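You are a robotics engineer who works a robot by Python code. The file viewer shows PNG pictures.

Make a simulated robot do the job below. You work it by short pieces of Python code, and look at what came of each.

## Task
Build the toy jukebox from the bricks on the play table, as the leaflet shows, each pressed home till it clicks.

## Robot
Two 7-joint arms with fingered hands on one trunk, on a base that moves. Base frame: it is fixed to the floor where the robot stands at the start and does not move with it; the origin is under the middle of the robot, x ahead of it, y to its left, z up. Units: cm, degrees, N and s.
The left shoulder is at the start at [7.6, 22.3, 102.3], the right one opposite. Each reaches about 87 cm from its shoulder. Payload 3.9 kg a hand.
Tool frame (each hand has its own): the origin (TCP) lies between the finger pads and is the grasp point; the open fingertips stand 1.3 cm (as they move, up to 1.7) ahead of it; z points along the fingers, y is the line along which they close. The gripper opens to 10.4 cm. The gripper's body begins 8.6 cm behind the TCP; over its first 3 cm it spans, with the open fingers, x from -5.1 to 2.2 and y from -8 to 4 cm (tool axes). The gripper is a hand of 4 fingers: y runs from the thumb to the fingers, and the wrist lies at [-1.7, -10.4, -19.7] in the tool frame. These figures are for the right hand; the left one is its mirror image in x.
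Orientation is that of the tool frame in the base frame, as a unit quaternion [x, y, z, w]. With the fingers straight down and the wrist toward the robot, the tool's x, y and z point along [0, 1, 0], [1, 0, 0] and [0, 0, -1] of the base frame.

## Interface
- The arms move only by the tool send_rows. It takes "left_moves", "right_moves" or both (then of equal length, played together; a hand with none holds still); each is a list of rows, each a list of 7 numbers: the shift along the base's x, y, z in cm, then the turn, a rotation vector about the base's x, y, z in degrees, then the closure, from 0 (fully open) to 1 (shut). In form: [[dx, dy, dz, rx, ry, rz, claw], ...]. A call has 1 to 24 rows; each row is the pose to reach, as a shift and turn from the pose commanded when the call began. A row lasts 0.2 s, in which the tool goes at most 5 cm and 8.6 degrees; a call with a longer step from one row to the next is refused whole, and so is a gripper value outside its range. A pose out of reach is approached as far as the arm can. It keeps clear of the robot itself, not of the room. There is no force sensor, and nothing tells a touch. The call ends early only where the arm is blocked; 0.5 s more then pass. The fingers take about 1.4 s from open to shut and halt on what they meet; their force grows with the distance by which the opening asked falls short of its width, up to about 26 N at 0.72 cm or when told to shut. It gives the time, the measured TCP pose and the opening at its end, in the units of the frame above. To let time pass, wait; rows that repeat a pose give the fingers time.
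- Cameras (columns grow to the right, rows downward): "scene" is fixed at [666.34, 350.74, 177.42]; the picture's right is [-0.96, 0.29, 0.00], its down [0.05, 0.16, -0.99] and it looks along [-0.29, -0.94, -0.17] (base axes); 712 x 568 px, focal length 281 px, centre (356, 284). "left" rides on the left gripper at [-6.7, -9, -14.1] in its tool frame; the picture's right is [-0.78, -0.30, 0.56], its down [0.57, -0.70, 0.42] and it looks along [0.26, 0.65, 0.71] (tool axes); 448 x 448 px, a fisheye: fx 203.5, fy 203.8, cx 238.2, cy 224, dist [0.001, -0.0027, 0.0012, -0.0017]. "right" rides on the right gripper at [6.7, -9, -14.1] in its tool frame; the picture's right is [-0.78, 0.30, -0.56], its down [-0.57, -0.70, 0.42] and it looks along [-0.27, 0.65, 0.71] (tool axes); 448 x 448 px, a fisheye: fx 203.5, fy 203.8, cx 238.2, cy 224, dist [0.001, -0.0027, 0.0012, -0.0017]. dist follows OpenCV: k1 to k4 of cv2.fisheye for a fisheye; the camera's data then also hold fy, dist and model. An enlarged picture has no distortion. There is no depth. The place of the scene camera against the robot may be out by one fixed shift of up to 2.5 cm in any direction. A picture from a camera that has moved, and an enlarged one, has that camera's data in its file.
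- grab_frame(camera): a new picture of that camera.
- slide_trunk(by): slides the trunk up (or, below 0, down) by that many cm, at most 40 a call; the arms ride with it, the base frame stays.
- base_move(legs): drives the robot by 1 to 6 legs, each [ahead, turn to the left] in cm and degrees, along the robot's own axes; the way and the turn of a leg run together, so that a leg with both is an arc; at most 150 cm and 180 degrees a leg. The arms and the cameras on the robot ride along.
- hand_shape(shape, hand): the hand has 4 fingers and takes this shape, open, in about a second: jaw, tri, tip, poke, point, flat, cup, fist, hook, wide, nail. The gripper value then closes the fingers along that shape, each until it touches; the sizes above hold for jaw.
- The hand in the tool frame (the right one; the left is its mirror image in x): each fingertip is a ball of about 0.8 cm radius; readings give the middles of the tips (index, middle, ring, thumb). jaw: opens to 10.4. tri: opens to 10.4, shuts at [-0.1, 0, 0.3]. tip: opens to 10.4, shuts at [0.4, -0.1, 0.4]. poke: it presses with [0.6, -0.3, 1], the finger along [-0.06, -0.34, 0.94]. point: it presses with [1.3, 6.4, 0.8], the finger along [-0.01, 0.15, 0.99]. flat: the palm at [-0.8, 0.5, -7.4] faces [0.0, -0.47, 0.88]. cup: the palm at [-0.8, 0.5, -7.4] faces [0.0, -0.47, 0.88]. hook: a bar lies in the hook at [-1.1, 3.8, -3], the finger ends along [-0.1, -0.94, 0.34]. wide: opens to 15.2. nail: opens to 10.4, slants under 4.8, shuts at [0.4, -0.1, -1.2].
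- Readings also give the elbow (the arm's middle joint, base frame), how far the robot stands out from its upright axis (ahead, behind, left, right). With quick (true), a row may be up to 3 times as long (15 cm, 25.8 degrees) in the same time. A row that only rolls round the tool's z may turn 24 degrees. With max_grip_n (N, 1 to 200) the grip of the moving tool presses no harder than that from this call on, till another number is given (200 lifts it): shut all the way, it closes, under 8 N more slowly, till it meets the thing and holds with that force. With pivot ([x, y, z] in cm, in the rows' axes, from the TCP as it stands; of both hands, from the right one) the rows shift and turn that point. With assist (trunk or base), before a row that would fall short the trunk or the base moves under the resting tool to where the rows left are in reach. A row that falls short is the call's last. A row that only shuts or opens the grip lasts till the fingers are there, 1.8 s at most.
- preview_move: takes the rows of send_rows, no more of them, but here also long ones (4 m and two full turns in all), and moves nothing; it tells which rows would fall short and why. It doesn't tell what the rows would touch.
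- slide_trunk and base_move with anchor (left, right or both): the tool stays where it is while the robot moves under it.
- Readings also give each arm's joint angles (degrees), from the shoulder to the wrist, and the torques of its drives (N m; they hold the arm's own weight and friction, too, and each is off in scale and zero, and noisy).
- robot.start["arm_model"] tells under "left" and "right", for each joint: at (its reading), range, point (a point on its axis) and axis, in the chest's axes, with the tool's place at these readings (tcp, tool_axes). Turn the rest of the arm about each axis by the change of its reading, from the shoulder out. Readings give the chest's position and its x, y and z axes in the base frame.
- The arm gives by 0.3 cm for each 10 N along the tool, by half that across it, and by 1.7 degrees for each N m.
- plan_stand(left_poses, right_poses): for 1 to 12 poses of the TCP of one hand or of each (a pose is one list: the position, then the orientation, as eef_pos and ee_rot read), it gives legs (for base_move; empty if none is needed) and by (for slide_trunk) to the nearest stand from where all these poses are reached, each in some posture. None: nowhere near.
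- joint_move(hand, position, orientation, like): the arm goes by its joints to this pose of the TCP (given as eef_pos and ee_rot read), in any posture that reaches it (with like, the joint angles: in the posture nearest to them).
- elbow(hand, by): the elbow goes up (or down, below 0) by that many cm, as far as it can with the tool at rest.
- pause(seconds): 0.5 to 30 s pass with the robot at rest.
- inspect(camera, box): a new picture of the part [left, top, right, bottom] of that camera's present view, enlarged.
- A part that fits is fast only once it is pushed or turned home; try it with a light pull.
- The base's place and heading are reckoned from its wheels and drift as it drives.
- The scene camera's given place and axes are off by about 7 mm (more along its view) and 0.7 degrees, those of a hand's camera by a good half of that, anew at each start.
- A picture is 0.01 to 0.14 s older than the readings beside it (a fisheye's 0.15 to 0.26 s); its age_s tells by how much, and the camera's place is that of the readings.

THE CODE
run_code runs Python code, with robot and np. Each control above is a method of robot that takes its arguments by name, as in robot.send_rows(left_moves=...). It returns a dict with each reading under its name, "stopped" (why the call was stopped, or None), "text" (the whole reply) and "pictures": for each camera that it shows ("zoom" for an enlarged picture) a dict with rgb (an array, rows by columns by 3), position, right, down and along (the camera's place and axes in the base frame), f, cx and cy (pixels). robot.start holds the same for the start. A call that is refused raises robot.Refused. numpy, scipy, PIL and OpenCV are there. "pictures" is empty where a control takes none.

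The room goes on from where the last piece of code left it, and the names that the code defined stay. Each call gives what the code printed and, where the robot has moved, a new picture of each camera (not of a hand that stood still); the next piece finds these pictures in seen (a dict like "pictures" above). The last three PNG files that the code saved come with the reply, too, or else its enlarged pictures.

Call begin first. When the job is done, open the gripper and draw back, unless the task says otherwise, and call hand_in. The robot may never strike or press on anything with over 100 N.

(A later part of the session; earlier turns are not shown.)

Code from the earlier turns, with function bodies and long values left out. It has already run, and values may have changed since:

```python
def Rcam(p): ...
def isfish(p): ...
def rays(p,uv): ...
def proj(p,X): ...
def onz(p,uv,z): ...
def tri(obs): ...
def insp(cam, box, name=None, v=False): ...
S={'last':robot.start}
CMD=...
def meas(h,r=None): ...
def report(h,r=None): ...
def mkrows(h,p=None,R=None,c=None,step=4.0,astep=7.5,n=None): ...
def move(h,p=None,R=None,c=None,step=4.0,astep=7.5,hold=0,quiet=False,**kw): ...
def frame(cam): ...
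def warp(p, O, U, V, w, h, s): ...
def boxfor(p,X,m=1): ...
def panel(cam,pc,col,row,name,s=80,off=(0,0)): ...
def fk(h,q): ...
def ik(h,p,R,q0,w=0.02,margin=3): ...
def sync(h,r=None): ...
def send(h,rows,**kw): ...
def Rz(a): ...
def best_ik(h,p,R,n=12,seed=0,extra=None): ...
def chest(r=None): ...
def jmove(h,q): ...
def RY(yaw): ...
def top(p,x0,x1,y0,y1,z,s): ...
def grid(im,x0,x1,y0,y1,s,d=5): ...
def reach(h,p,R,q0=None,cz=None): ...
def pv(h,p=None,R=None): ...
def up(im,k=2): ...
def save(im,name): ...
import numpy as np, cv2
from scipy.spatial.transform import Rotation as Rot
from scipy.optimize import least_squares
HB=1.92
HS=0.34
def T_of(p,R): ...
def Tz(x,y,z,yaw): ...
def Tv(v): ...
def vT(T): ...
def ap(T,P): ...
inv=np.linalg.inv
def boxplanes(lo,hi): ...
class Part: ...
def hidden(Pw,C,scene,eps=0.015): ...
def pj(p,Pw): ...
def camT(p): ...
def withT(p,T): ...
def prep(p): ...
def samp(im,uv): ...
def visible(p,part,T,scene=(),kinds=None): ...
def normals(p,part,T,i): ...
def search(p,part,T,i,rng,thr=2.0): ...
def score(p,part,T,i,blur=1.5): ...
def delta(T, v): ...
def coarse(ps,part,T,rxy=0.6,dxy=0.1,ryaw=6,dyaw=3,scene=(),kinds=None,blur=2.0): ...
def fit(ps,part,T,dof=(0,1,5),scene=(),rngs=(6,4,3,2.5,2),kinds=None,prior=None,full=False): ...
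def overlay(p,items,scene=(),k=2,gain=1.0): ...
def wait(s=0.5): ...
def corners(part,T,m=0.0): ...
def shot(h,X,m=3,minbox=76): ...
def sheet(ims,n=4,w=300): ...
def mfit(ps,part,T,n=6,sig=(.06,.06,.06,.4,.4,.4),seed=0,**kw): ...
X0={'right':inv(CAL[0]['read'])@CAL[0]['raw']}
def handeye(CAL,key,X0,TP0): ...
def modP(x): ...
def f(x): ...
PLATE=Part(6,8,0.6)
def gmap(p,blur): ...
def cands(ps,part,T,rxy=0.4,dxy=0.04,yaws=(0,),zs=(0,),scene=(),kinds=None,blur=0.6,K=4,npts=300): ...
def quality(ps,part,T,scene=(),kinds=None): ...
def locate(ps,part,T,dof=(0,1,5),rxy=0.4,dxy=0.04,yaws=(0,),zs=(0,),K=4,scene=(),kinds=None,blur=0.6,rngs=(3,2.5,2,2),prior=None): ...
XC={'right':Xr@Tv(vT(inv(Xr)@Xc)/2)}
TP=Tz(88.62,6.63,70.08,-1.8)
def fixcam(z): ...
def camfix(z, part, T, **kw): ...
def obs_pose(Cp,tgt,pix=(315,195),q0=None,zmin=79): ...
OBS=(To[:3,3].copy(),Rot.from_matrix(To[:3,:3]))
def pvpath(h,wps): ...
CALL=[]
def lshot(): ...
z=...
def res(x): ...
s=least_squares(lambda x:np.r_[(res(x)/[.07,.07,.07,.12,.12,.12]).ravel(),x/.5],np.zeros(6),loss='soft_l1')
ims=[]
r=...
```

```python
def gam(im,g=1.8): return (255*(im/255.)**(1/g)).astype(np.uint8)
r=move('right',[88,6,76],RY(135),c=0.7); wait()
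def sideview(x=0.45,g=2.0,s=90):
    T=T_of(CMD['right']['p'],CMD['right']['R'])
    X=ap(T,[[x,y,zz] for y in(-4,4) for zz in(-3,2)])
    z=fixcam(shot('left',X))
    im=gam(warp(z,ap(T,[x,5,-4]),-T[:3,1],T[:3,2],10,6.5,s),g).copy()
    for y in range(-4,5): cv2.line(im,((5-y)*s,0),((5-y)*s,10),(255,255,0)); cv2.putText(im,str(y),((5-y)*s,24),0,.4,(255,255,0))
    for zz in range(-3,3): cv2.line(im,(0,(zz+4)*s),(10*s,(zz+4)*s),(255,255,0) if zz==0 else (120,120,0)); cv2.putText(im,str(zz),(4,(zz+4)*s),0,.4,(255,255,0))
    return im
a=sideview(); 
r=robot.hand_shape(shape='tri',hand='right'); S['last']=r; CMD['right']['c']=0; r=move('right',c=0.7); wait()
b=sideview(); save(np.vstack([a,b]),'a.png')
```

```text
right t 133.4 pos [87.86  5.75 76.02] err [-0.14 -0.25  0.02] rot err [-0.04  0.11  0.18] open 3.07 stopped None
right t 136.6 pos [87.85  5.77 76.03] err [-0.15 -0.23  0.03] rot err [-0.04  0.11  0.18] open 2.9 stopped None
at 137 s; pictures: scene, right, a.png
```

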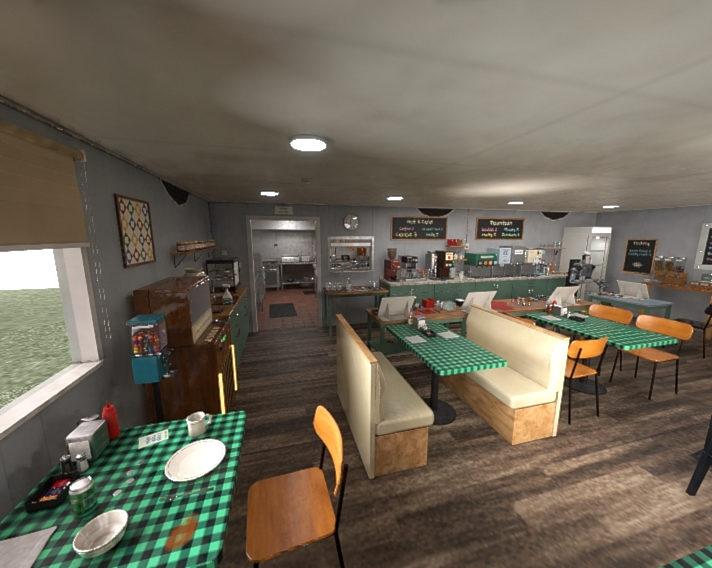

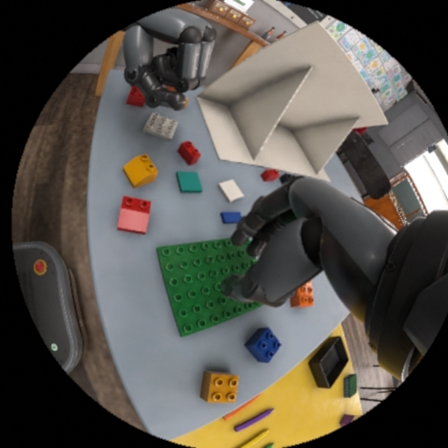

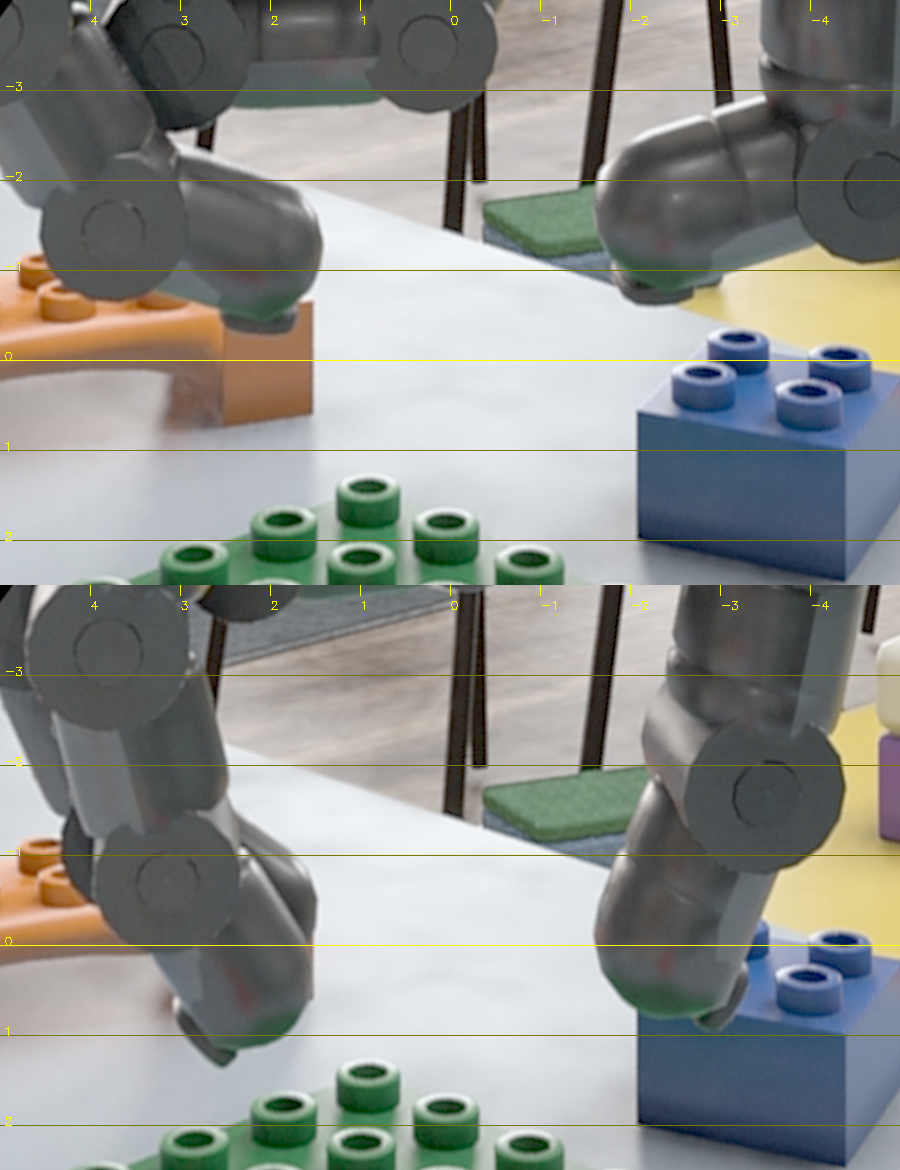

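```python
ZT=70.06
r=move('right',[96,20,92],RY(125)); wait()
pr=frame('right'); pr['h']='right'; pr['raw']=camT(pr); fixcam(pr)
im=top(pr,46,106,-10,52,ZT+1,14); save(grid(im,46,106,-10,52,14),'a.png')
```

```text
right t 138.8 pos [95.77 19.71 92.41] err [-0.23 -0.29  0.41] rot err [-0.14  0.07  0.17] open 2.88 stopped None
at 139 s; pictures: scene, right, a.png
```

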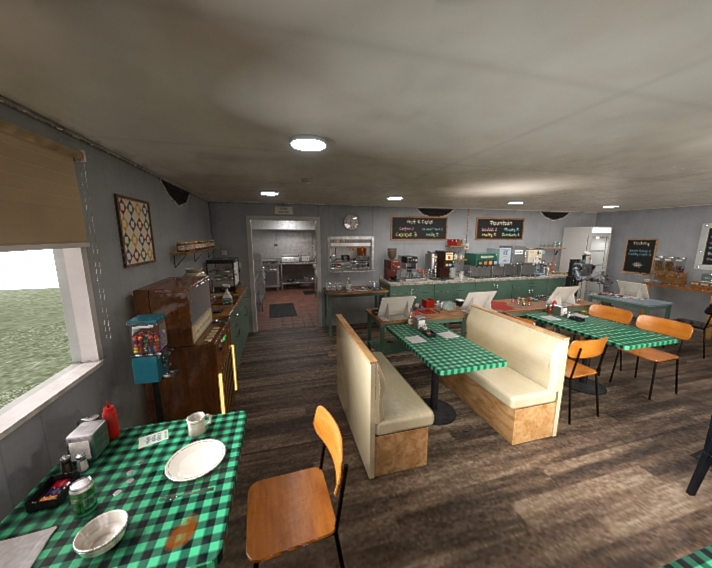

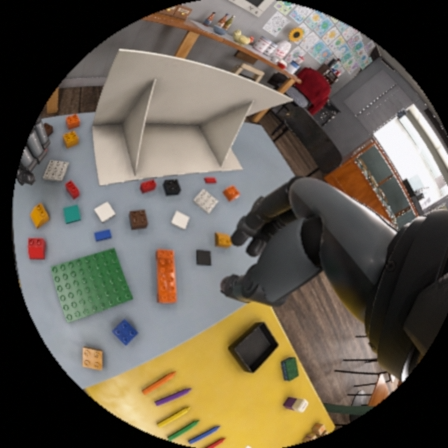

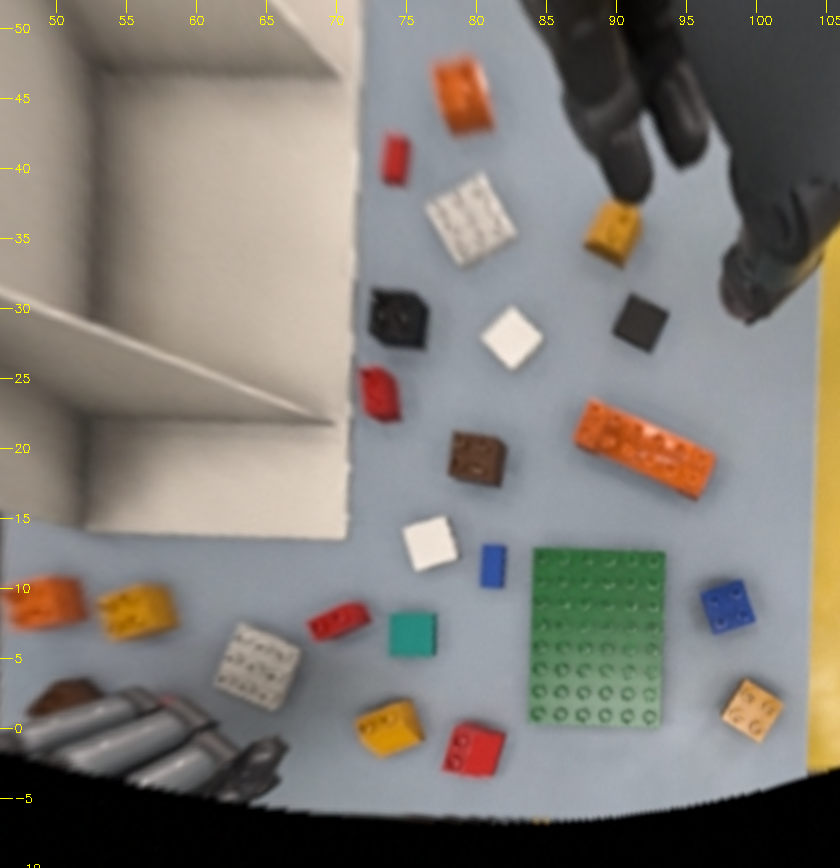

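```python
B22=Part(2,2,HB); T22=Part(2,2,0.62,False); T12=Part(1,2,0.62,False); B12=Part(1,2,HB); P33=Part(3,3,0.62); SL=Part(2,2,HB,kind='slope'); AR=Part(2,6,HB,kind='arch')
ROUGH={'wt1':(T22,76.7,13.1,12),'wt2':(T22,82.6,27.8,42),'kt':(T22,91.7,28.9,-25),'teal':(T22,75.4,6.7,0),'bt':(T12,81.1,11.5,0),'rt':(T12,74.3,40.5,0),
'br1':(B22,80.1,19.2,-3),'br2':(B22,51.5,1,45),'y1':(B22,99.6,1.2,-32),'y2':(B22,56,8.2,12),'o1':(B22,79,45,8),'o2':(B22,49.6,8.8,8),
'p1':(P33,64.3,4.3,-20),'p2':(P33,79.5,36.3,32),'r1':(B12,70.2,7.6,-68),'r2':(B12,73.1,23.8,5),'k':(B22,74.5,29.2,-3),'arch':(AR,92,19.9,65),
's1':(SL,73.8,0,15),'s2':(SL,89.8,35.3,-25),'blue':(B22,97.8,8.7,12),'rs':(SL,79.8,-1.5,80),'red':(B22,57.5,0,0)}
LOOSE={}
ims=[]
for nme,(part,x,y,yw) in ROUGH.items():
    T=Tz(x,y,ZT,yw); LOOSE[nme]=[part,T]
    if nme in('br2','red'): continue
    cam='right' if nme not in('s1','rs','p1','r1') else 'left'
    z=fixcam(shot(cam,corners(part,T),minbox=50))
    T,info=locate([z],part,T,rxy=0.8,dxy=0.08,yaws=(-12,-6,0,6,12),blur=1.5,K=3,rngs=(5,3,2,2))
    LOOSE[nme][1]=T; print(nme,vT(T)[[0,1,5]].round(2),info,z['f'])
    im=overlay(z,[(part,T)],gain=1.3); uv=pj(z,corners(part,T,0.6))*2; c=uv.mean(0).astype(int); d=int(np.ptp(uv,axis=0).max()/2)
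    im=cv2.copyMakeBorder(im,400,400,400,400,0)[c[1]-d+400:c[1]+d+400,c[0]-d+400:c[0]+d+400]; im=cv2.resize(im,(240,240),interpolation=cv2.INTER_AREA); cv2.putText(im,nme,(4,16),0,.6,(255,255,0),1); ims.append(im)
save(sheet(ims,6,240),'a.png')
```

```text
wt1 [76.52 13.22 16.79] {'n': 137, 'med': 0.1, 'inl': 0.94, 'q': 0.709} 1053.9
wt2 [82.49 28.07 44.95] {'n': 153, 'med': 0.3, 'inl': 0.84, 'q': 0.692} 1640.0
kt [ 91.73  29.33 -26.24] {'n': 152, 'med': 0.31, 'inl': 0.88, 'q': 0.654} 1671.3
teal [75.14  6.61 -0.61] {'n': 154, 'med': 0.17, 'inl': 0.98, 'q': 0.868} 769.7
bt [80.98 11.59 -3.8 ] {'n': 114, 'med': 0.28, 'inl': 1.0, 'q': 0.868} 1036.8
rt [73.96 41.13 -7.07] {'n': 114, 'med': 0.54, 'inl': 0.9, 'q': 0.681} 1671.3
br1 [80.16 19.13 -8.77] {'n': 294, 'med': 0.29, 'inl': 0.88, 'q': 0.677} 1360.3
y1 [ 99.67   1.33 -32.55] {'n': 294, 'med': 0.17, 'inl': 0.85, 'q': 0.75} 315.3
y2 [55.92  8.13 18.85] {'n': 287, 'med': 0.35, 'inl': 0.77, 'q': 0.651} 532.1
o1 [79.17 45.01 11.8 ] {'n': 285, 'med': 0.29, 'inl': 0.8, 'q': 0.691} 1671.3
o2 [49.36  8.75 14.46] {'n': 285, 'med': 0.47, 'inl': 0.9, 'q': 0.673} 272.3
p1 [ 63.95   4.49 -23.26] {'n': 441, 'med': 0.32, 'inl': 0.98, 'q': 0.785} 924.8
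p2 [79.5  36.61 30.  ] {'n': 434, 'med': 0.28, 'inl': 0.91, 'q': 0.777} 1671.3
r1 [ 70.28   7.77 -64.37] {'n': 187, 'med': 0.67, 'inl': 0.61, 'q': 0.483} 1503.1
r2 [73.21 23.73  8.31] {'n': 200, 'med': 0.69, 'inl': 0.67, 'q': 0.479} 1347.3
k [74.55 29.17 -4.9 ] {'n': 297, 'med': 0.57, 'inl': 0.62, 'q': 0.46} 1522.6
arch [92.13 19.76 65.77] {'n': 616, 'med': 0.28, 'inl': 0.88, 'q': 0.733} 1166.0
s1 [73.89  0.01 21.9 ] {'n': 195, 'med': 0.55, 'inl': 0.74, 'q': 0.48} 1329.4
s2 [ 89.71  35.58 -27.53] {'n': 145, 'med': 0.55, 'inl': 0.79, 'q': 0.301} 1671.3
blue [97.95  8.61 18.45] {'n': 264, 'med': 0.42, 'inl': 0.88, 'q': 0.671} 859.1
rs [79.9  -1.49 73.01] {'n': 201, 'med': 0.36, 'inl': 0.81, 'q': 0.533} 1255.7
at 139 s; pictures: a.png
```

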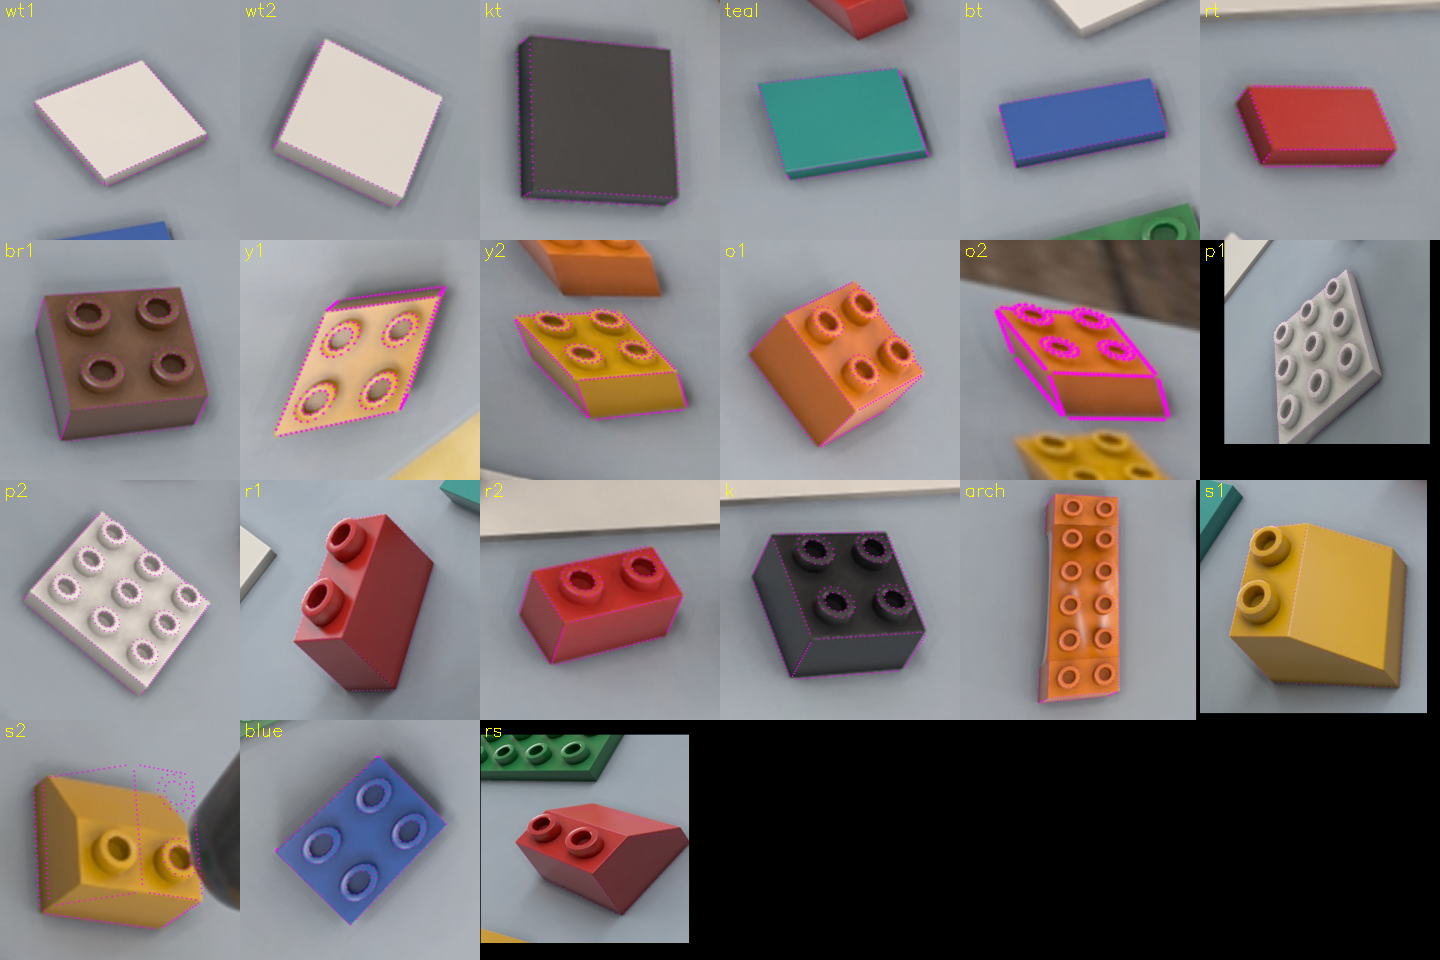

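```python
LOOSE['s2'][1]=Tz(89.71,35.58,ZT,-117.5)
class Halt(Exception): pass
def mv(h,p=None,R=None,c=None,**kw):
    kw.setdefault('quiet',True); r=move(h,p,R,c,**kw)
    if r['stopped']: report(h); print(r[h+'_joint angles']); raise Halt(r['stopped'])
    return r
def yawof(T): return np.degrees(np.arctan2(T[1,0],T[0,0]))
def copen(w): return float(np.clip(1-(w+0.1)/10.4,0,1))
def shape(s,h='right'):
    r=robot.hand_shape(shape=s,hand=h); S['last']=r; CMD[h]['c']=0.0
BIAS=np.array([-0.06,-0.14,0.1])  # reading minus my tracked command
def fixcam(z):
    h=z['h']; Tt=z['raw']@inv(X0[h])
    if h=='right' and 'cmd' in z:
        Tc=z['cmd'].copy(); Tc[:3,3]+=BIAS
        d=np.r_[Tc[:3,3]-Tt[:3,3],Rot.from_matrix(Tc[:3,:3]@Tt[:3,:3].T).as_rotvec(degrees=True)]
        if np.abs(d[:3]).max()<0.35 and np.abs(d[3:]).max()<0.6: Tt=delta(Tt,d*0.5)
    z['tool']=Tt; z.update(withT(z,Tt@XC[h])); return z
def fingermask(z,tips=None,rad=1.0):
    # dark grey, low saturation things near the finger lines
    r=S['last']; Tt=z['tool'] if z['h']=='right' else T_of(*meas('right'))
    m=np.zeros(z['rgb'].shape[:2],np.uint8); tips=np.array(r['right_fingertips'])
    for k,t in enumerate(tips):
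        if t[2]<-3: continue
        sg=-1 if k==3 else 1
        if r['right_shape']=='nail': chain=[(t,.85),(t+[0,sg*1.7,-.5],.95),(t+[0,sg*2.6,-3],1.1)]
        else: chain=[(t,.85),(t+[0,sg*.85,-1.6],.95),(t+[0,sg*1.2,-4],1.1)]
        for (a,ra),(b,rb) in zip(chain[:-1],chain[1:]):
            for u in np.linspace(0,1,8):
                P=ap(Tt,a+(b-a)*u); rr=ra+(rb-ra)*u
                d=P-z['position']; L=np.linalg.norm(d); d/=L; e1=np.cross(d,[0,0,1.]); e1/=np.linalg.norm(e1); e2=np.cross(d,e1)
                an=np.arange(16)*np.pi/8; ring=P+rr*(np.cos(an)[:,None]*e1+np.sin(an)[:,None]*e2)
                front=(k==3) if z['h']=='right' else (k!=3)
                if front or True: cv2.fillConvexPoly(m,pj(z,ring).astype(np.int32),1)
    z['mask']=m>0; return z
def crop(z,items,scene=(),m=1.2,size=440,gain=1.4,X=None):
    im=overlay(z,items,scene,gain=gain)
    X=np.vstack([corners(p,T,m) for p,T in items[:1]]) if X is None else X
    uv=pj(z,X)*2; c=((uv.min(0)+uv.max(0))/2).astype(int); d=min(440,int(np.ptp(uv,axis=0).max()/2)); c=np.clip(c,0,895)
    im=cv2.copyMakeBorder(im,450,450,450,450,0)[c[1]-d+450:c[1]+d+450,c[0]-d+450:c[0]+d+450]
    return cv2.resize(im,(size,size),interpolation=cv2.INTER_AREA if 2*d>size else cv2.INTER_CUBIC)
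def lpark(x=45):
    mv('left',[x,2,80],OBS[1])
def lobs():
    mv('left',OBS[0],OBS[1])
    if S['last']['left_joint angles'][1]>35: S['last']=robot.elbow(hand='left',by=-10)
def hover(nme,hy,w,h=4.0,off=(-0.06,0),zg=1.25):
    part,T=LOOSE[nme]; R=RY(hy); p=T[:3,3]-R.apply([off[0],off[1],0])+[0,0,zg+h]-BIAS
    zt=max(CMD['right']['p'][2],p[2])
    mv('right',[p[0],p[1],zt],R,c=copen(w)); mv('right',p); wait()
    z=fingermask(fixcam(shot('right',corners(part,T),minbox=60)))
    T,info=locate([z],part,T,rxy=0.4,dxy=0.05,yaws=(-3,0,3),blur=1.0,K=3); LOOSE[nme][1]=T
    print(nme,vT(T)[[0,1,5]],info,S['last']['right_joint angles'],S['last']['right_opening']); return z
lpark(56)
mv('right',[90,15,82],RY(107))
z=hover('wt1',106.8,4.6)
im=overlay(z,[tuple(LOOSE['wt1'])]); im[up(z['mask'].astype(np.uint8))>0,2]=150; save(im,'a.png')
```

```text
wt1 [76.581 13.342 16.901] {'n': 131, 'med': 0.44, 'inl': 0.83, 'q': 0.647} [28.6, 12.0, -54.0, 91.9, 3.7, -70.4, 47.2] 4.46
at 145 s; pictures: scene, right, left, a.png
```

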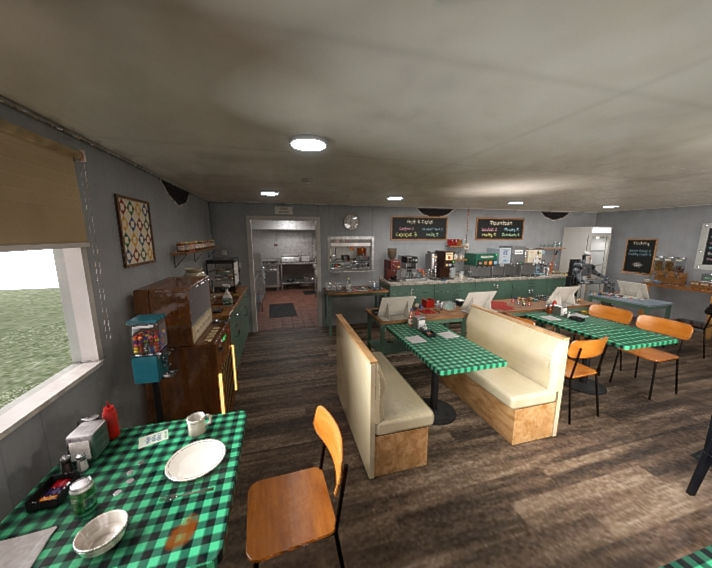

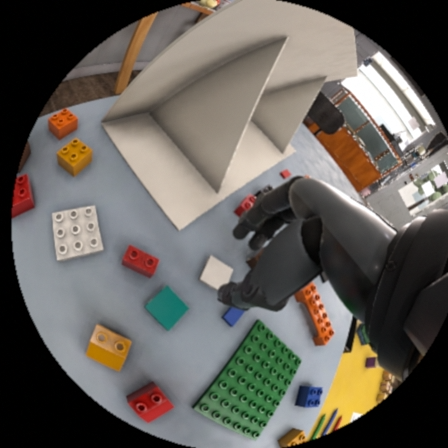

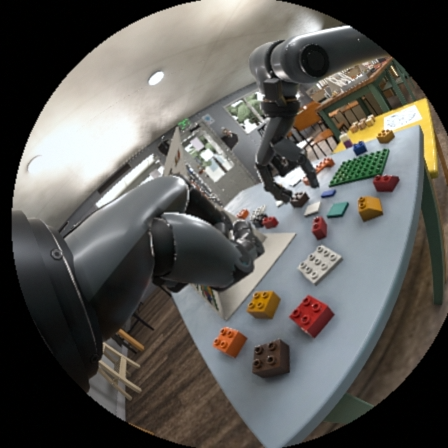

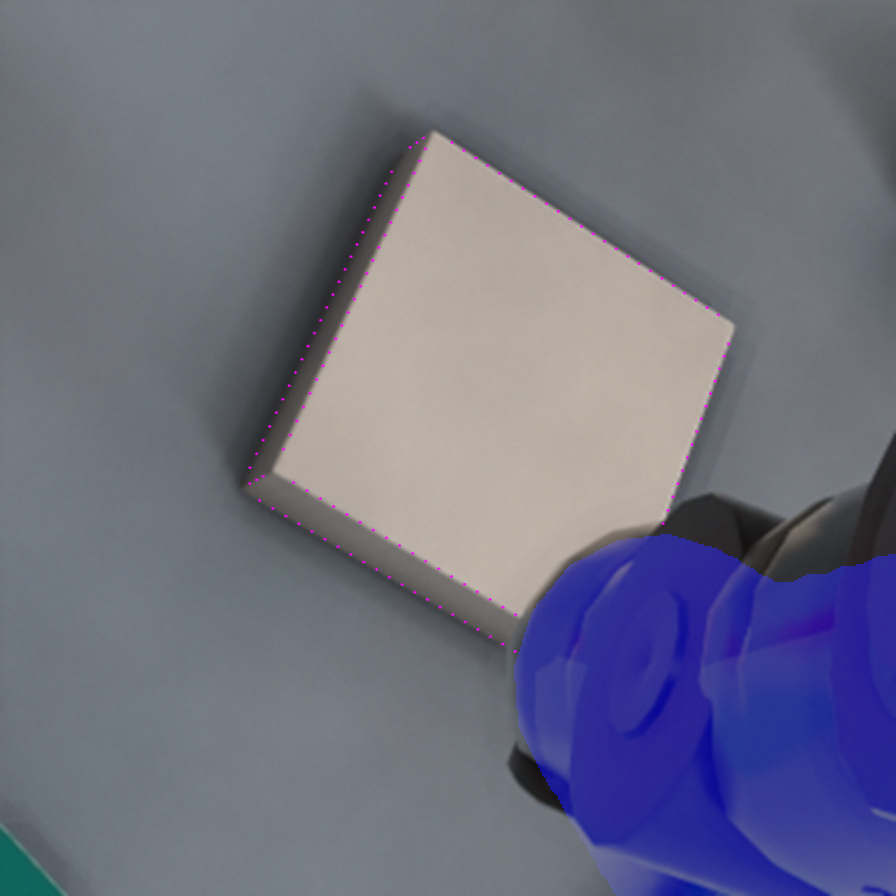

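```python
def jac(h,q):
    c,A=chest(); p0,R0,_=fk(h,q); J=np.zeros((6,7))
    for i in range(7):
        qq=np.array(q,float); qq[i]+=0.01; p,R,_=fk(h,qq)
        J[:3,i]=A@(p-p0)/100/np.radians(0.01); J[3:,i]=A@(R*R0.inv()).as_rotvec()/np.radians(0.01)
    return J
def tau(h='right'): return np.array(S['last'][h+'_joint torques'])
def force(t0,h='right'):
    J=jac(h,S['last'][h+'_joint angles']); return np.linalg.lstsq(J[:3].T,tau(h)-t0,rcond=None)[0]
part,T=LOOSE['wt1']; R=RY(106.8); p=T[:3,3]-R.apply([-0.06,0,0])-BIAS
mv('right',p+[0,0,2.2],step=1.5); t0=tau()
for dz in(1.7,1.5,1.35,1.2,1.1,1.0):
    r=mv('right',p+[0,0,dz]); wait()
    z=fingermask(fixcam(shot('right',corners(part,T),minbox=60)))
    Q,info=locate([z],part,T,dof=(0,1,2,5),rxy=0.2,dxy=0.05,K=2)
    print(dz,'read',r['right_eef_pos'][2]-ZT,'tile in tool',vT(inv(z['tool'])@Q)[:3],info['q'],'F',force(t0).round(1),r['right_fingertips'][0],r['right_fingertips'][3])
zl=fixcam(shot('left',corners(part,T,2),minbox=60))
save(np.hstack([crop(z,[(part,Q)]),crop(zl,[(part,T)],m=2)]),'a.png')
```

```text
1.7 read 1.6799999999999926 tile in tool [-0.037  0.056  1.726] 0.64 F [ 1.4 -1.3  1.2] [0.95, 3.08, 0.38] [-0.05, -3.21, 0.24]
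1.5 read 1.5300000000000011 tile in tool [-0.043  0.017  1.428] 0.635 F [ 0.9 -1.1  1. ] [0.95, 3.08, 0.38] [-0.05, -3.21, 0.24]
1.35 read 1.3700000000000045 tile in tool [0.029 0.067 1.32 ] 0.629 F [ 0.9 -0.1  1.1] [0.95, 3.08, 0.38] [-0.05, -3.21, 0.24]
1.2 read 1.2199999999999989 tile in tool [-0.059  0.034  1.156] 0.626 F [-0.2  1.2 -0.6] [0.95, 3.08, 0.38] [-0.05, -3.21, 0.24]
1.1 read 1.1899999999999977 tile in tool [-0.075  0.021  1.135] 0.694 F [-0.3  1.7 -2.7] [0.95, 3.08, 0.38] [0.01, -3.35, 0.22]
1.0 read 1.230000000000004 tile in tool [-0.074  0.091  1.127] 0.66 F [ 1.2  0.  -2.1] [0.95, 3.08, 0.38] [0.02, -3.14, 0.35]
at 152 s; pictures: scene, right, a.png
```

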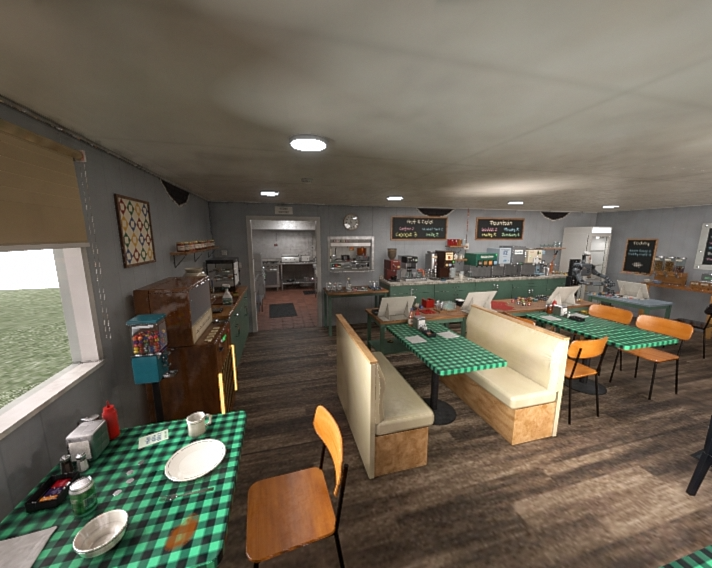

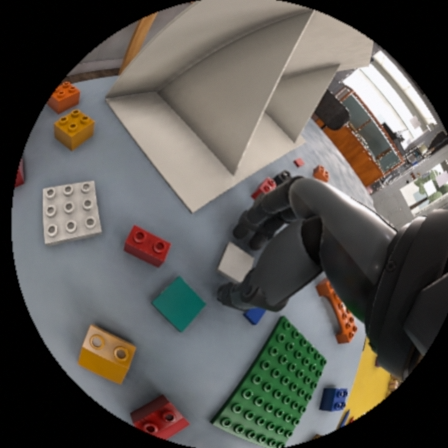

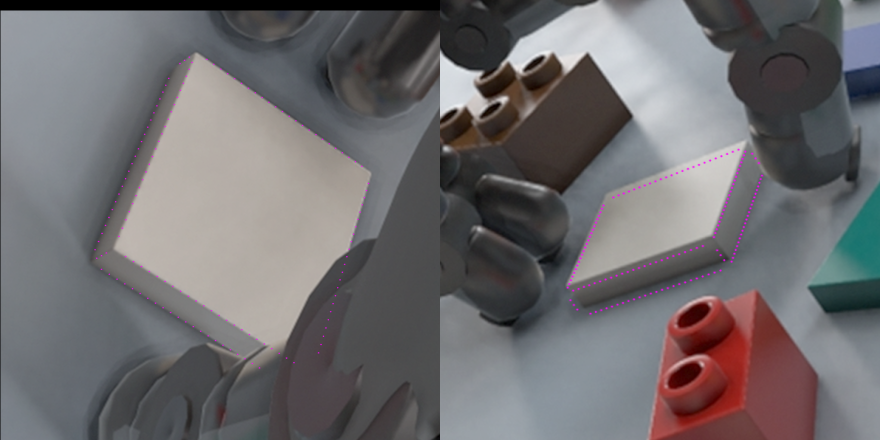

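```python
mv('right',p+[0,0,1.17])
r=mv('right',c=0.8,max_grip_n=7); print(r['right_opening'],r['right_fingertips'])
def inhand(part,Tg,prior=(.3,.3,.3,5,5,5),**kw):
    # Tg: guess of the part in the tool frame
    Tt=T_of(CMD['right']['p']+BIAS,CMD['right']['R'])
    z=fingermask(fixcam(shot('right',corners(part,Tt@Tg),minbox=60)))
    Q,info=locate([z],part,z['tool']@Tg,dof=range(6),rxy=0.3,dxy=0.05,yaws=(-3,0,3),K=3,prior=prior,rngs=(5,3,2,2),**kw)
    G=inv(z['tool'])@Q; return G,Q,z,info
G0=inv(z['tool'])@Q
wait(); G,Q,z,info=inhand(part,G0); print(vT(Q),G[:3,3],info)
r=mv('right',p+[0,0,4],step=0.6); wait(); print(r['right_opening'],r['right_fingertips'])
G,Q,z,info=inhand(part,G); print(vT(Q),G[:3,3],info)
zl=fixcam(shot('left',corners(part,Q,2),minbox=60))
save(np.hstack([crop(z,[(part,Q)]),crop(zl,[(part,Q)],m=2)]),'a.png')
```

```text
3.04 [[0.94, 2.26, 0.4], [-1.1, 2.2, 0.43], [-3.07, -0.73, -5.44], [-0.01, -2.22, 0.32]]
[76.586 13.393 69.999  0.559 -1.047 14.687] [-0.096  0.086  1.3  ] {'n': 132, 'med': 0.14, 'inl': 0.94, 'q': 0.704}
1.99 [[0.76, 1.85, 0.42], [-1.05, 1.8, 0.44], [-2.99, -0.74, -5.41], [0.09, -1.74, 0.31]]
[76.718 13.752 72.692 -0.305 -2.05  15.686] [-0.344  0.366  1.35 ] {'n': 64, 'med': 0.06, 'inl': 1.0, 'q': 0.048}
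at 155 s; pictures: scene, right, a.png
```

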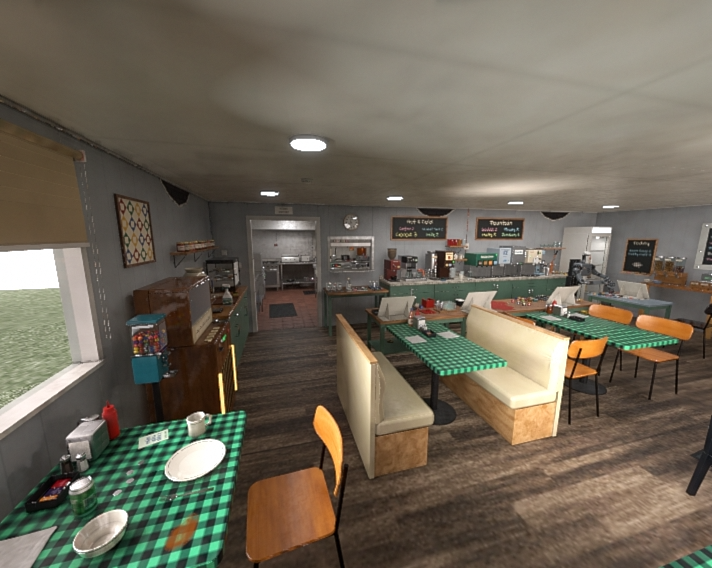

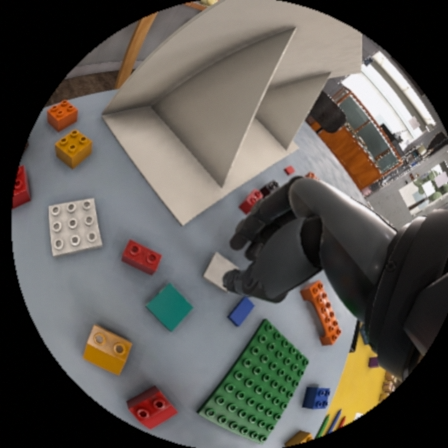

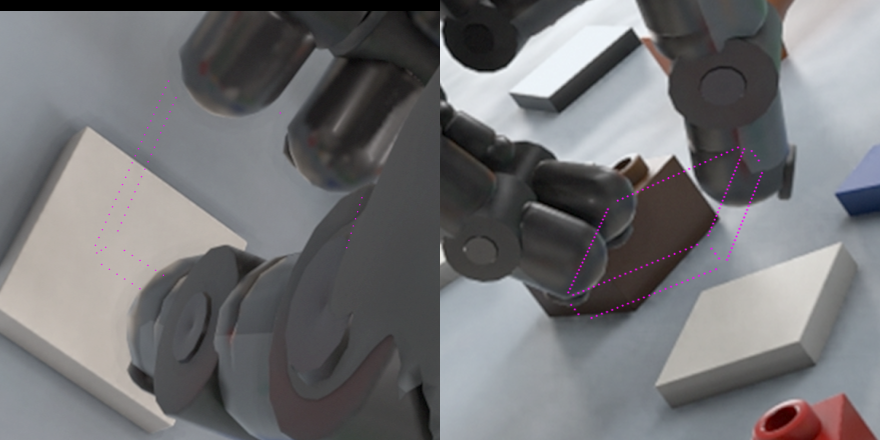

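```python
mv('right',CMD['right']['p']+[0,0,2]); shape('nail')
NOFF=(0.53,-0.09); NSK=10.0
# line thumb->index is tool (+0.18,+1): heading = hand yaw + skew (tool x lies at hand yaw + 90)
z=hover('wt1',105.5-NSK,4.2,h=4,off=NOFF,zg=-0.3)
print(S['last']['right_fingertips'])
save(crop(z,[tuple(LOOSE['wt1'])]),'a.png')
```

```text
wt1 [76.53  13.316 13.722] {'n': 149, 'med': 0.23, 'inl': 0.83, 'q': 0.738} [30.5, 12.7, -58.3, 89.1, 0.3, -73.4, 62.0] 4.33
[[0.99, 2.77, -1.16], [-1.11, -0.4, -4.62], [-2.98, -0.71, -5.36], [-0.03, -3.04, -1.27]]
at 159 s; pictures: scene, right, a.png
```

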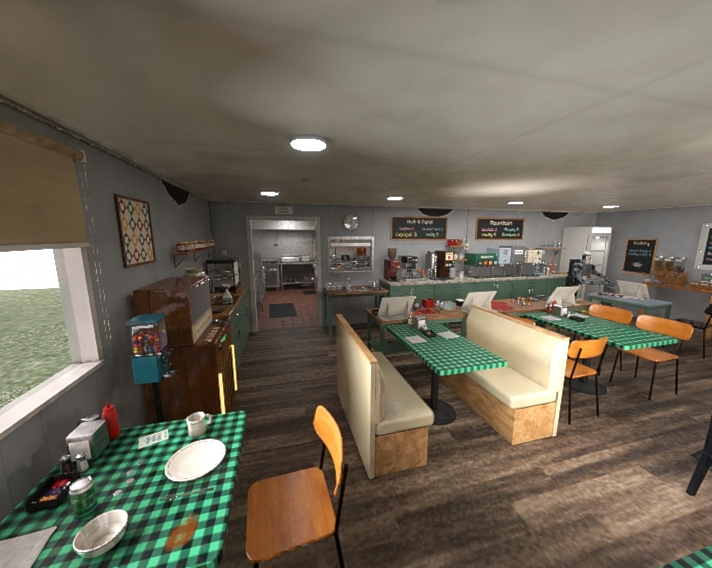

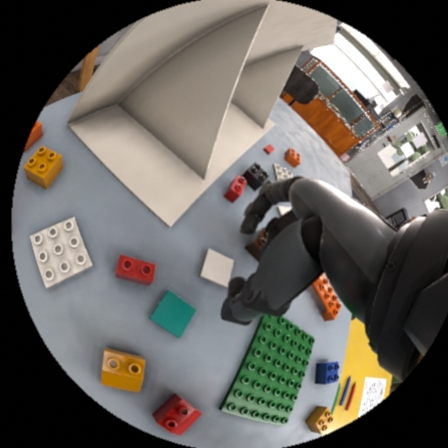

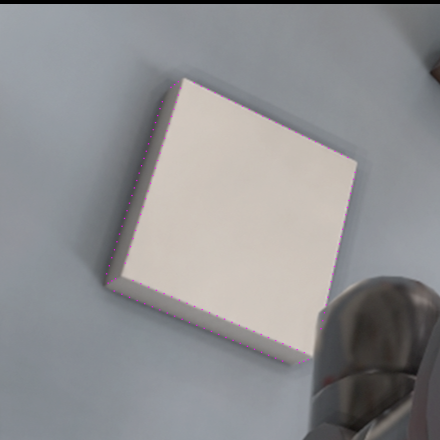

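```python
part,T=LOOSE['wt1']; R=RY(yawof(T)+90-NSK); p=T[:3,3]-R.apply([NOFF[0],NOFF[1],0])-BIAS
mv('right',p+[0,0,0.6],R,step=1.5); t0=tau()
for dz in(0.0,-0.2,-0.35,-0.5):
    r=mv('right',p+[0,0,dz]); wait()
    z=fingermask(fixcam(shot('right',corners(part,T),minbox=60)))
    Q,info=locate([z],part,T,dof=(0,1,2,5),rxy=0.2,dxy=0.05,K=2)
    print(dz,'read',r['right_eef_pos'][2]-ZT,'tile in tool',vT(inv(z['tool'])@Q)[:3],info['q'],'F',force(t0).round(1),r['right_fingertips'][0],r['right_fingertips'][3])
zl=fixcam(shot('left',corners(part,T,2),minbox=60)); ims=[crop(z,[(part,Q)]),crop(zl,[(part,T)],m=2)]
G0=inv(z['tool'])@Q
r=mv('right',c=1.0,max_grip_n=5); wait(); print(r['right_opening'],r['right_fingertips'])
G,Q,z,info=inhand(part,G0); print(vT(Q),G[:3,3],info)
zl=fixcam(shot('left',corners(part,Q,2),minbox=60)); ims+=[crop(z,[(part,Q)]),crop(zl,[(part,Q)],m=2)]
r=mv('right',p+[0,0,3],step=0.8); wait(); print(r['right_opening'],r['right_fingertips'])
G,Q,z,info=inhand(part,G); print(vT(Q),G[:3,3],info)
zl=fixcam(shot('left',corners(part,Q,2),minbox=60)); ims+=[crop(z,[(part,Q)]),crop(zl,[(part,Q)],m=2)]
save(sheet(ims,2,440),'a.png')
```

```text
0.0 read -0.04000000000000625 tile in tool [ 0.388 -0.11  -0.129] 0.72 F [ 1.6 -2.8  2.1] [0.99, 2.77, -1.16] [-0.03, -3.04, -1.27]
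-0.2 read -0.01999999999999602 tile in tool [ 0.487 -0.081 -0.243] 0.725 F [ 0.2 -1.9  1.1] [0.99, 2.77, -1.16] [-0.03, -3.04, -1.27]
-0.35 read -0.3200000000000074 tile in tool [ 0.476 -0.083 -0.403] 0.729 F [ 1.5 -3.   2.8] [0.99, 2.77, -1.16] [-0.03, -3.04, -1.27]
-0.5 read -0.3200000000000074 tile in tool [ 0.463 -0.103 -0.525] 0.732 F [ 1.1 -2.8  2.5] [0.99, 2.77, -1.16] [-0.03, -3.04, -1.27]
2.64 [[0.99, 1.92, -1.22], [-1.11, -0.25, -5.06], [-3.04, -0.71, -5.86], [0.07, -2.29, -1.35]]
[76.572 13.236 70.06  -0.017 -0.269 13.995] [ 0.45  -0.107 -0.388] {'n': 154, 'med': 0.12, 'inl': 0.9, 'q': 0.674}
2.56 [[0.99, 1.92, -1.22], [-1.13, -0.37, -5.56], [-3.07, -0.45, -6.33], [0.07, -2.29, -1.35]]
[76.639 13.267 73.272  1.001 -1.517 13.644] [ 0.422 -0.078 -0.226] {'n': 158, 'med': 0.14, 'inl': 0.96, 'q': 0.672}
at 168 s; pictures: scene, right, a.png
```

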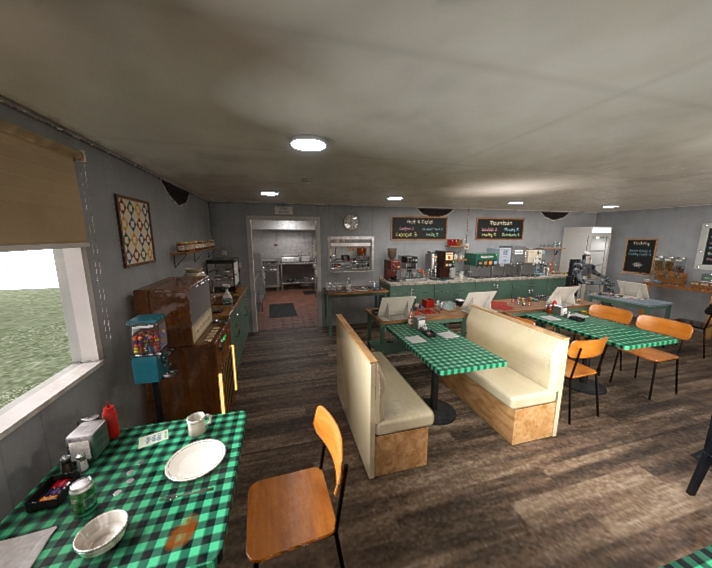

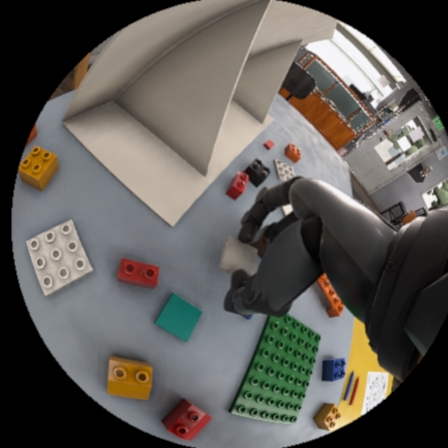

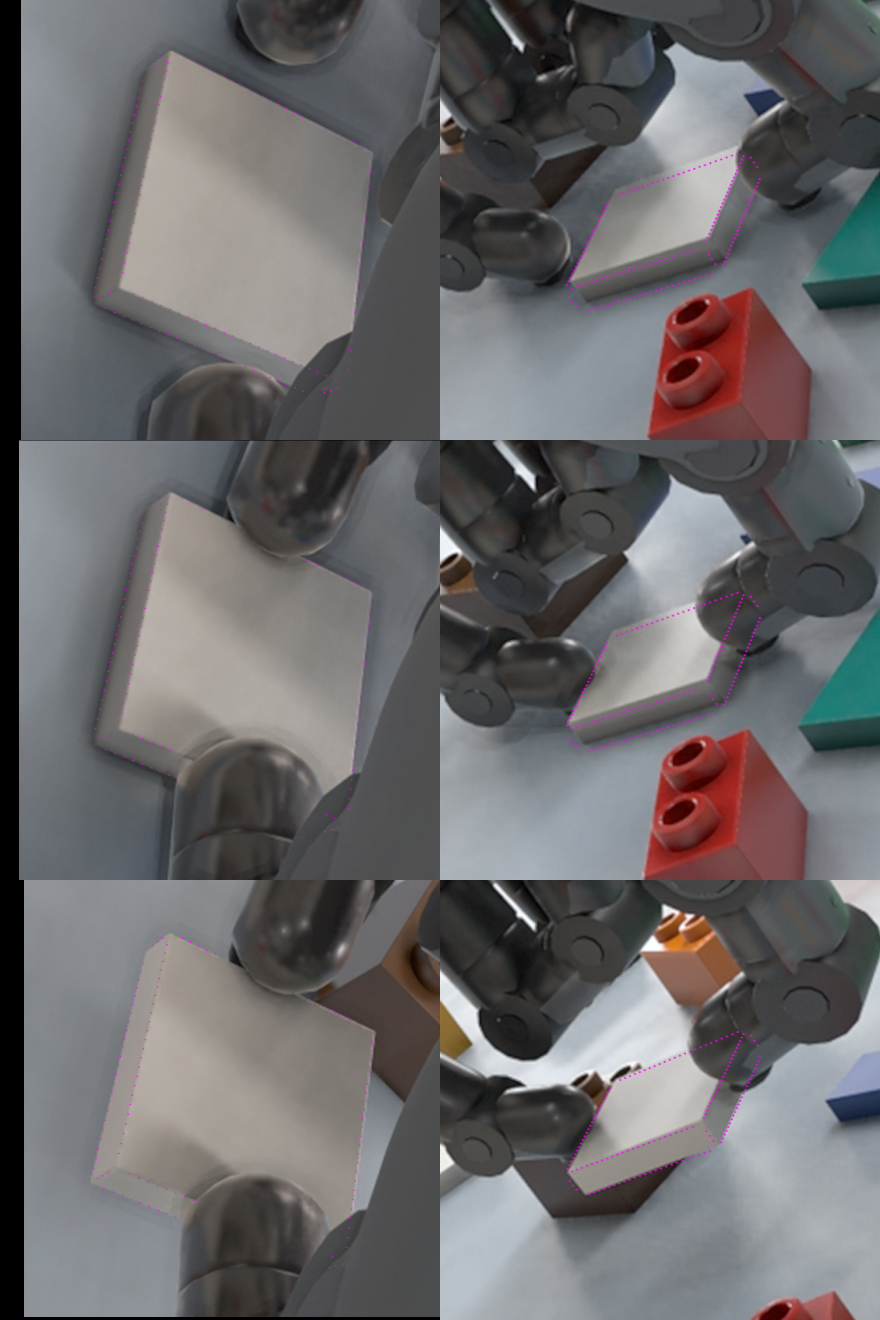

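```python
import copy
class Comp:
    def __init__(s,items):
        s.items=items
        s.P=np.vstack([ap(T,p.P) for p,T in items]); s.D=np.vstack([p.D@T[:3,:3].T for p,T in items]); s.K=np.concatenate([p.K for p,T in items])
        s.solids=[]
        for p,T in items:
            for pl in p.solids:
                n=pl[:,:3]@T[:3,:3].T; s.solids.append(np.c_[n,pl[:,3]+n@T[:3,3]])
        # drop points buried in other solids
        keep=np.ones(len(s.P),bool)
        for pl in s.solids: keep&=~((s.P@pl[:,:3].T-pl[:,3]).max(1)<-0.02)
        s.P,s.D,s.K=s.P[keep],s.D[keep],s.K[keep]
        s.a,s.b=items[0][0].a,items[0][0].b; s.h=s.P[:,2].max()-HS
HPL=0.6
BUILT=[(PLATE,np.eye(4))]; STR=Comp(BUILT)
def slot(r0,r1,c0,c1,z,yaw=0): return Tz(((r0+r1)/2-2.5)*1.6,(3.5-(c0+c1)/2)*1.6,z,yaw)
def fingermask(z):
    r=S['last']; Tt=z['tool'] if z['h']=='right' else T_of(CMD['right']['p']+BIAS,CMD['right']['R'])
    m=np.zeros(z['rgb'].shape[:2],np.uint8); tips=np.array(r['right_fingertips']); chains=[]
    for k,t in enumerate(tips):
        sg=-1 if k==3 else 1
        if t[2]<-3: chains.append([(np.array([t[0],-.3,-3.6]),1.),(np.array([t[0],3,-3.4]),1.),(np.array([t[0],3.5,-8]),1.1)]); continue
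        if r['right_shape']=='nail': ch=[(t,.9),(t+[0,sg*1.9,-.5],1.05),(t+[0,sg*2.6,-3],1.15)]
        else: ch=[(t,.9),(t+[0,sg*.85,-1.6],1.05),(t+[0,sg*1.2,-4],1.15)]
        ch.append((np.array([0.3,-3.2,-9]),2.1) if k==3 else (np.array([t[0],3.5,-8]),1.2)); chains.append(ch)
    for chain in chains:
        for (a,ra),(b,rb) in zip(chain[:-1],chain[1:]):
            for u in np.linspace(0,1,8):
                P=ap(Tt,a+(b-a)*u); rr=ra+(rb-ra)*u
                d=P-z['position']; L=np.linalg.norm(d); d/=L; e1=np.cross(d,[0,0,1.]); e1/=np.linalg.norm(e1); e2=np.cross(d,e1)
                an=np.arange(16)*np.pi/8; ring=P+rr*(np.cos(an)[:,None]*e1+np.sin(an)[:,None]*e2)
                if ((ring-z['position'])@z['along']).min()>0.5: cv2.fillConvexPoly(m,np.clip(pj(z,ring),-5000,5000).astype(np.int32),1)
    z['mask']=m>0; return z
def toolT(): return T_of(CMD['right']['p']+BIAS,CMD['right']['R'])
def register(h,held=(),rxy=0.3,extra=None):
    zw=fingermask(fixcam(shot(h,corners(STR,TP),m=0)))
    Q,info=locate([zw],STR,TP,dof=range(6),rxy=rxy,dxy=0.05,zs=(-.1,0,.1),K=3,scene=held,prior=(.3,.3,.15,.15,.15,1.0))
    return zw,Q,info
def measure(part,G,tgt,cams=('right','left'),rxy=0.3,show=True,prior=(.5,.5,.5,3,3,5)):
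    global TP
    Tg=toolT()@G; zs=[]; Qs={}; S['wide']={}
    for h in cams:
        zw,Q,info=register(h,[(part,Tg)],rxy); z=fingermask(fixcam(shot(h,corners(part,Tg,0.6),minbox=60)))
        Qs[h]=(Q,info); zs.append((z,zw))
    Qr=Qs[cams[0]][0]; v=vT(Qr); TP=Tz(v[0],v[1],ZT,yawof(Qr)); out=[]
    for h,(z,zw) in zip(cams,zs):
        K=TP@inv(Qs[h][0]); z.update(withT(z,K@camT(z))); zw.update(withT(zw,K@camT(zw))); z['tool']=K@z['tool']; out.append(z); S['wide'][h]=zw
    if cams[0]=='right': Tg=out[0]['tool']@G
    Q,info=locate(out,part,Tg,dof=range(6),rxy=0.25,dxy=0.05,zs=(-.1,0,.1),K=3,scene=[(STR,TP)],prior=prior,rngs=(4,3,2,2))
    E=inv(TP@tgt)@Q; e=vT(E)
    Gn=inv(out[0]['tool'])@Q if cams[0]=='right' else G
    print('err',e.round(2),'q',info['q'],'| reg',[(Qs[h][1]['q']) for h in cams],'TP',vT(TP)[[0,1,5]].round(2),'G',Gn[:3,3].round(2),'op',S['last']['right_opening'])
    S['ims']=[crop(z,[(part,Q),(STR,TP)],m=1.6) for z in out]; S['zs']=out
    return Q,Gn,e
def symG(G,part,hy):
    # choose the quarter turn of the part's frame that lines up with the plate at hand yaw hy
    best=None
    for k in range(4):
        if part.kind=='slope' and k: continue
        if part.nx!=part.ny and k%2: continue
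        Gk=G@Tz(0,0,0,90*k); y=yawof(T_of([0,0,0],RY(hy))@Gk)
        if best is None or abs(y)<best[0]: best=(abs(y),Gk)
    return best[1]
def goto_part(Tdes,G,step=4.0,**kw):
    Tt=Tdes@inv(G); return mv('right',Tt[:3,3]-BIAS,Rot.from_matrix(Tt[:3,:3]),step=step,**kw)
def lift(T,dz): Q=T.copy(); Q[2,3]+=dz; return Q
G=symG(G,T22,168); tgt=slot(0,1,1,2,HPL)
mv('right',CMD['right']['p']+[0,0,3],step=1.5)
goto_part(lift(TP@tgt,4),G,step=2.5,astep=5); lobs(); goto_part(lift(TP@tgt,1.0),G,step=1.5); wait()
Q,G,e=measure(T22,G,tgt)
ims=S['ims']+[cv2.resize(overlay(S['wide'][h],[(STR,TP)],scene=[(T22,Q)]),(440,440),interpolation=cv2.INTER_AREA) for h in('right','left')]
save(sheet(ims,2,440),'a.png')
```

```text
err [-0.    0.03  1.07  1.31 -1.06 -0.69] q 0.748 | reg [0.716, 0.805] TP [88.58  6.53 -1.69] G [ 0.43 -0.11 -0.25] op 2.55
at 175 s; pictures: scene, right, left, a.png
```

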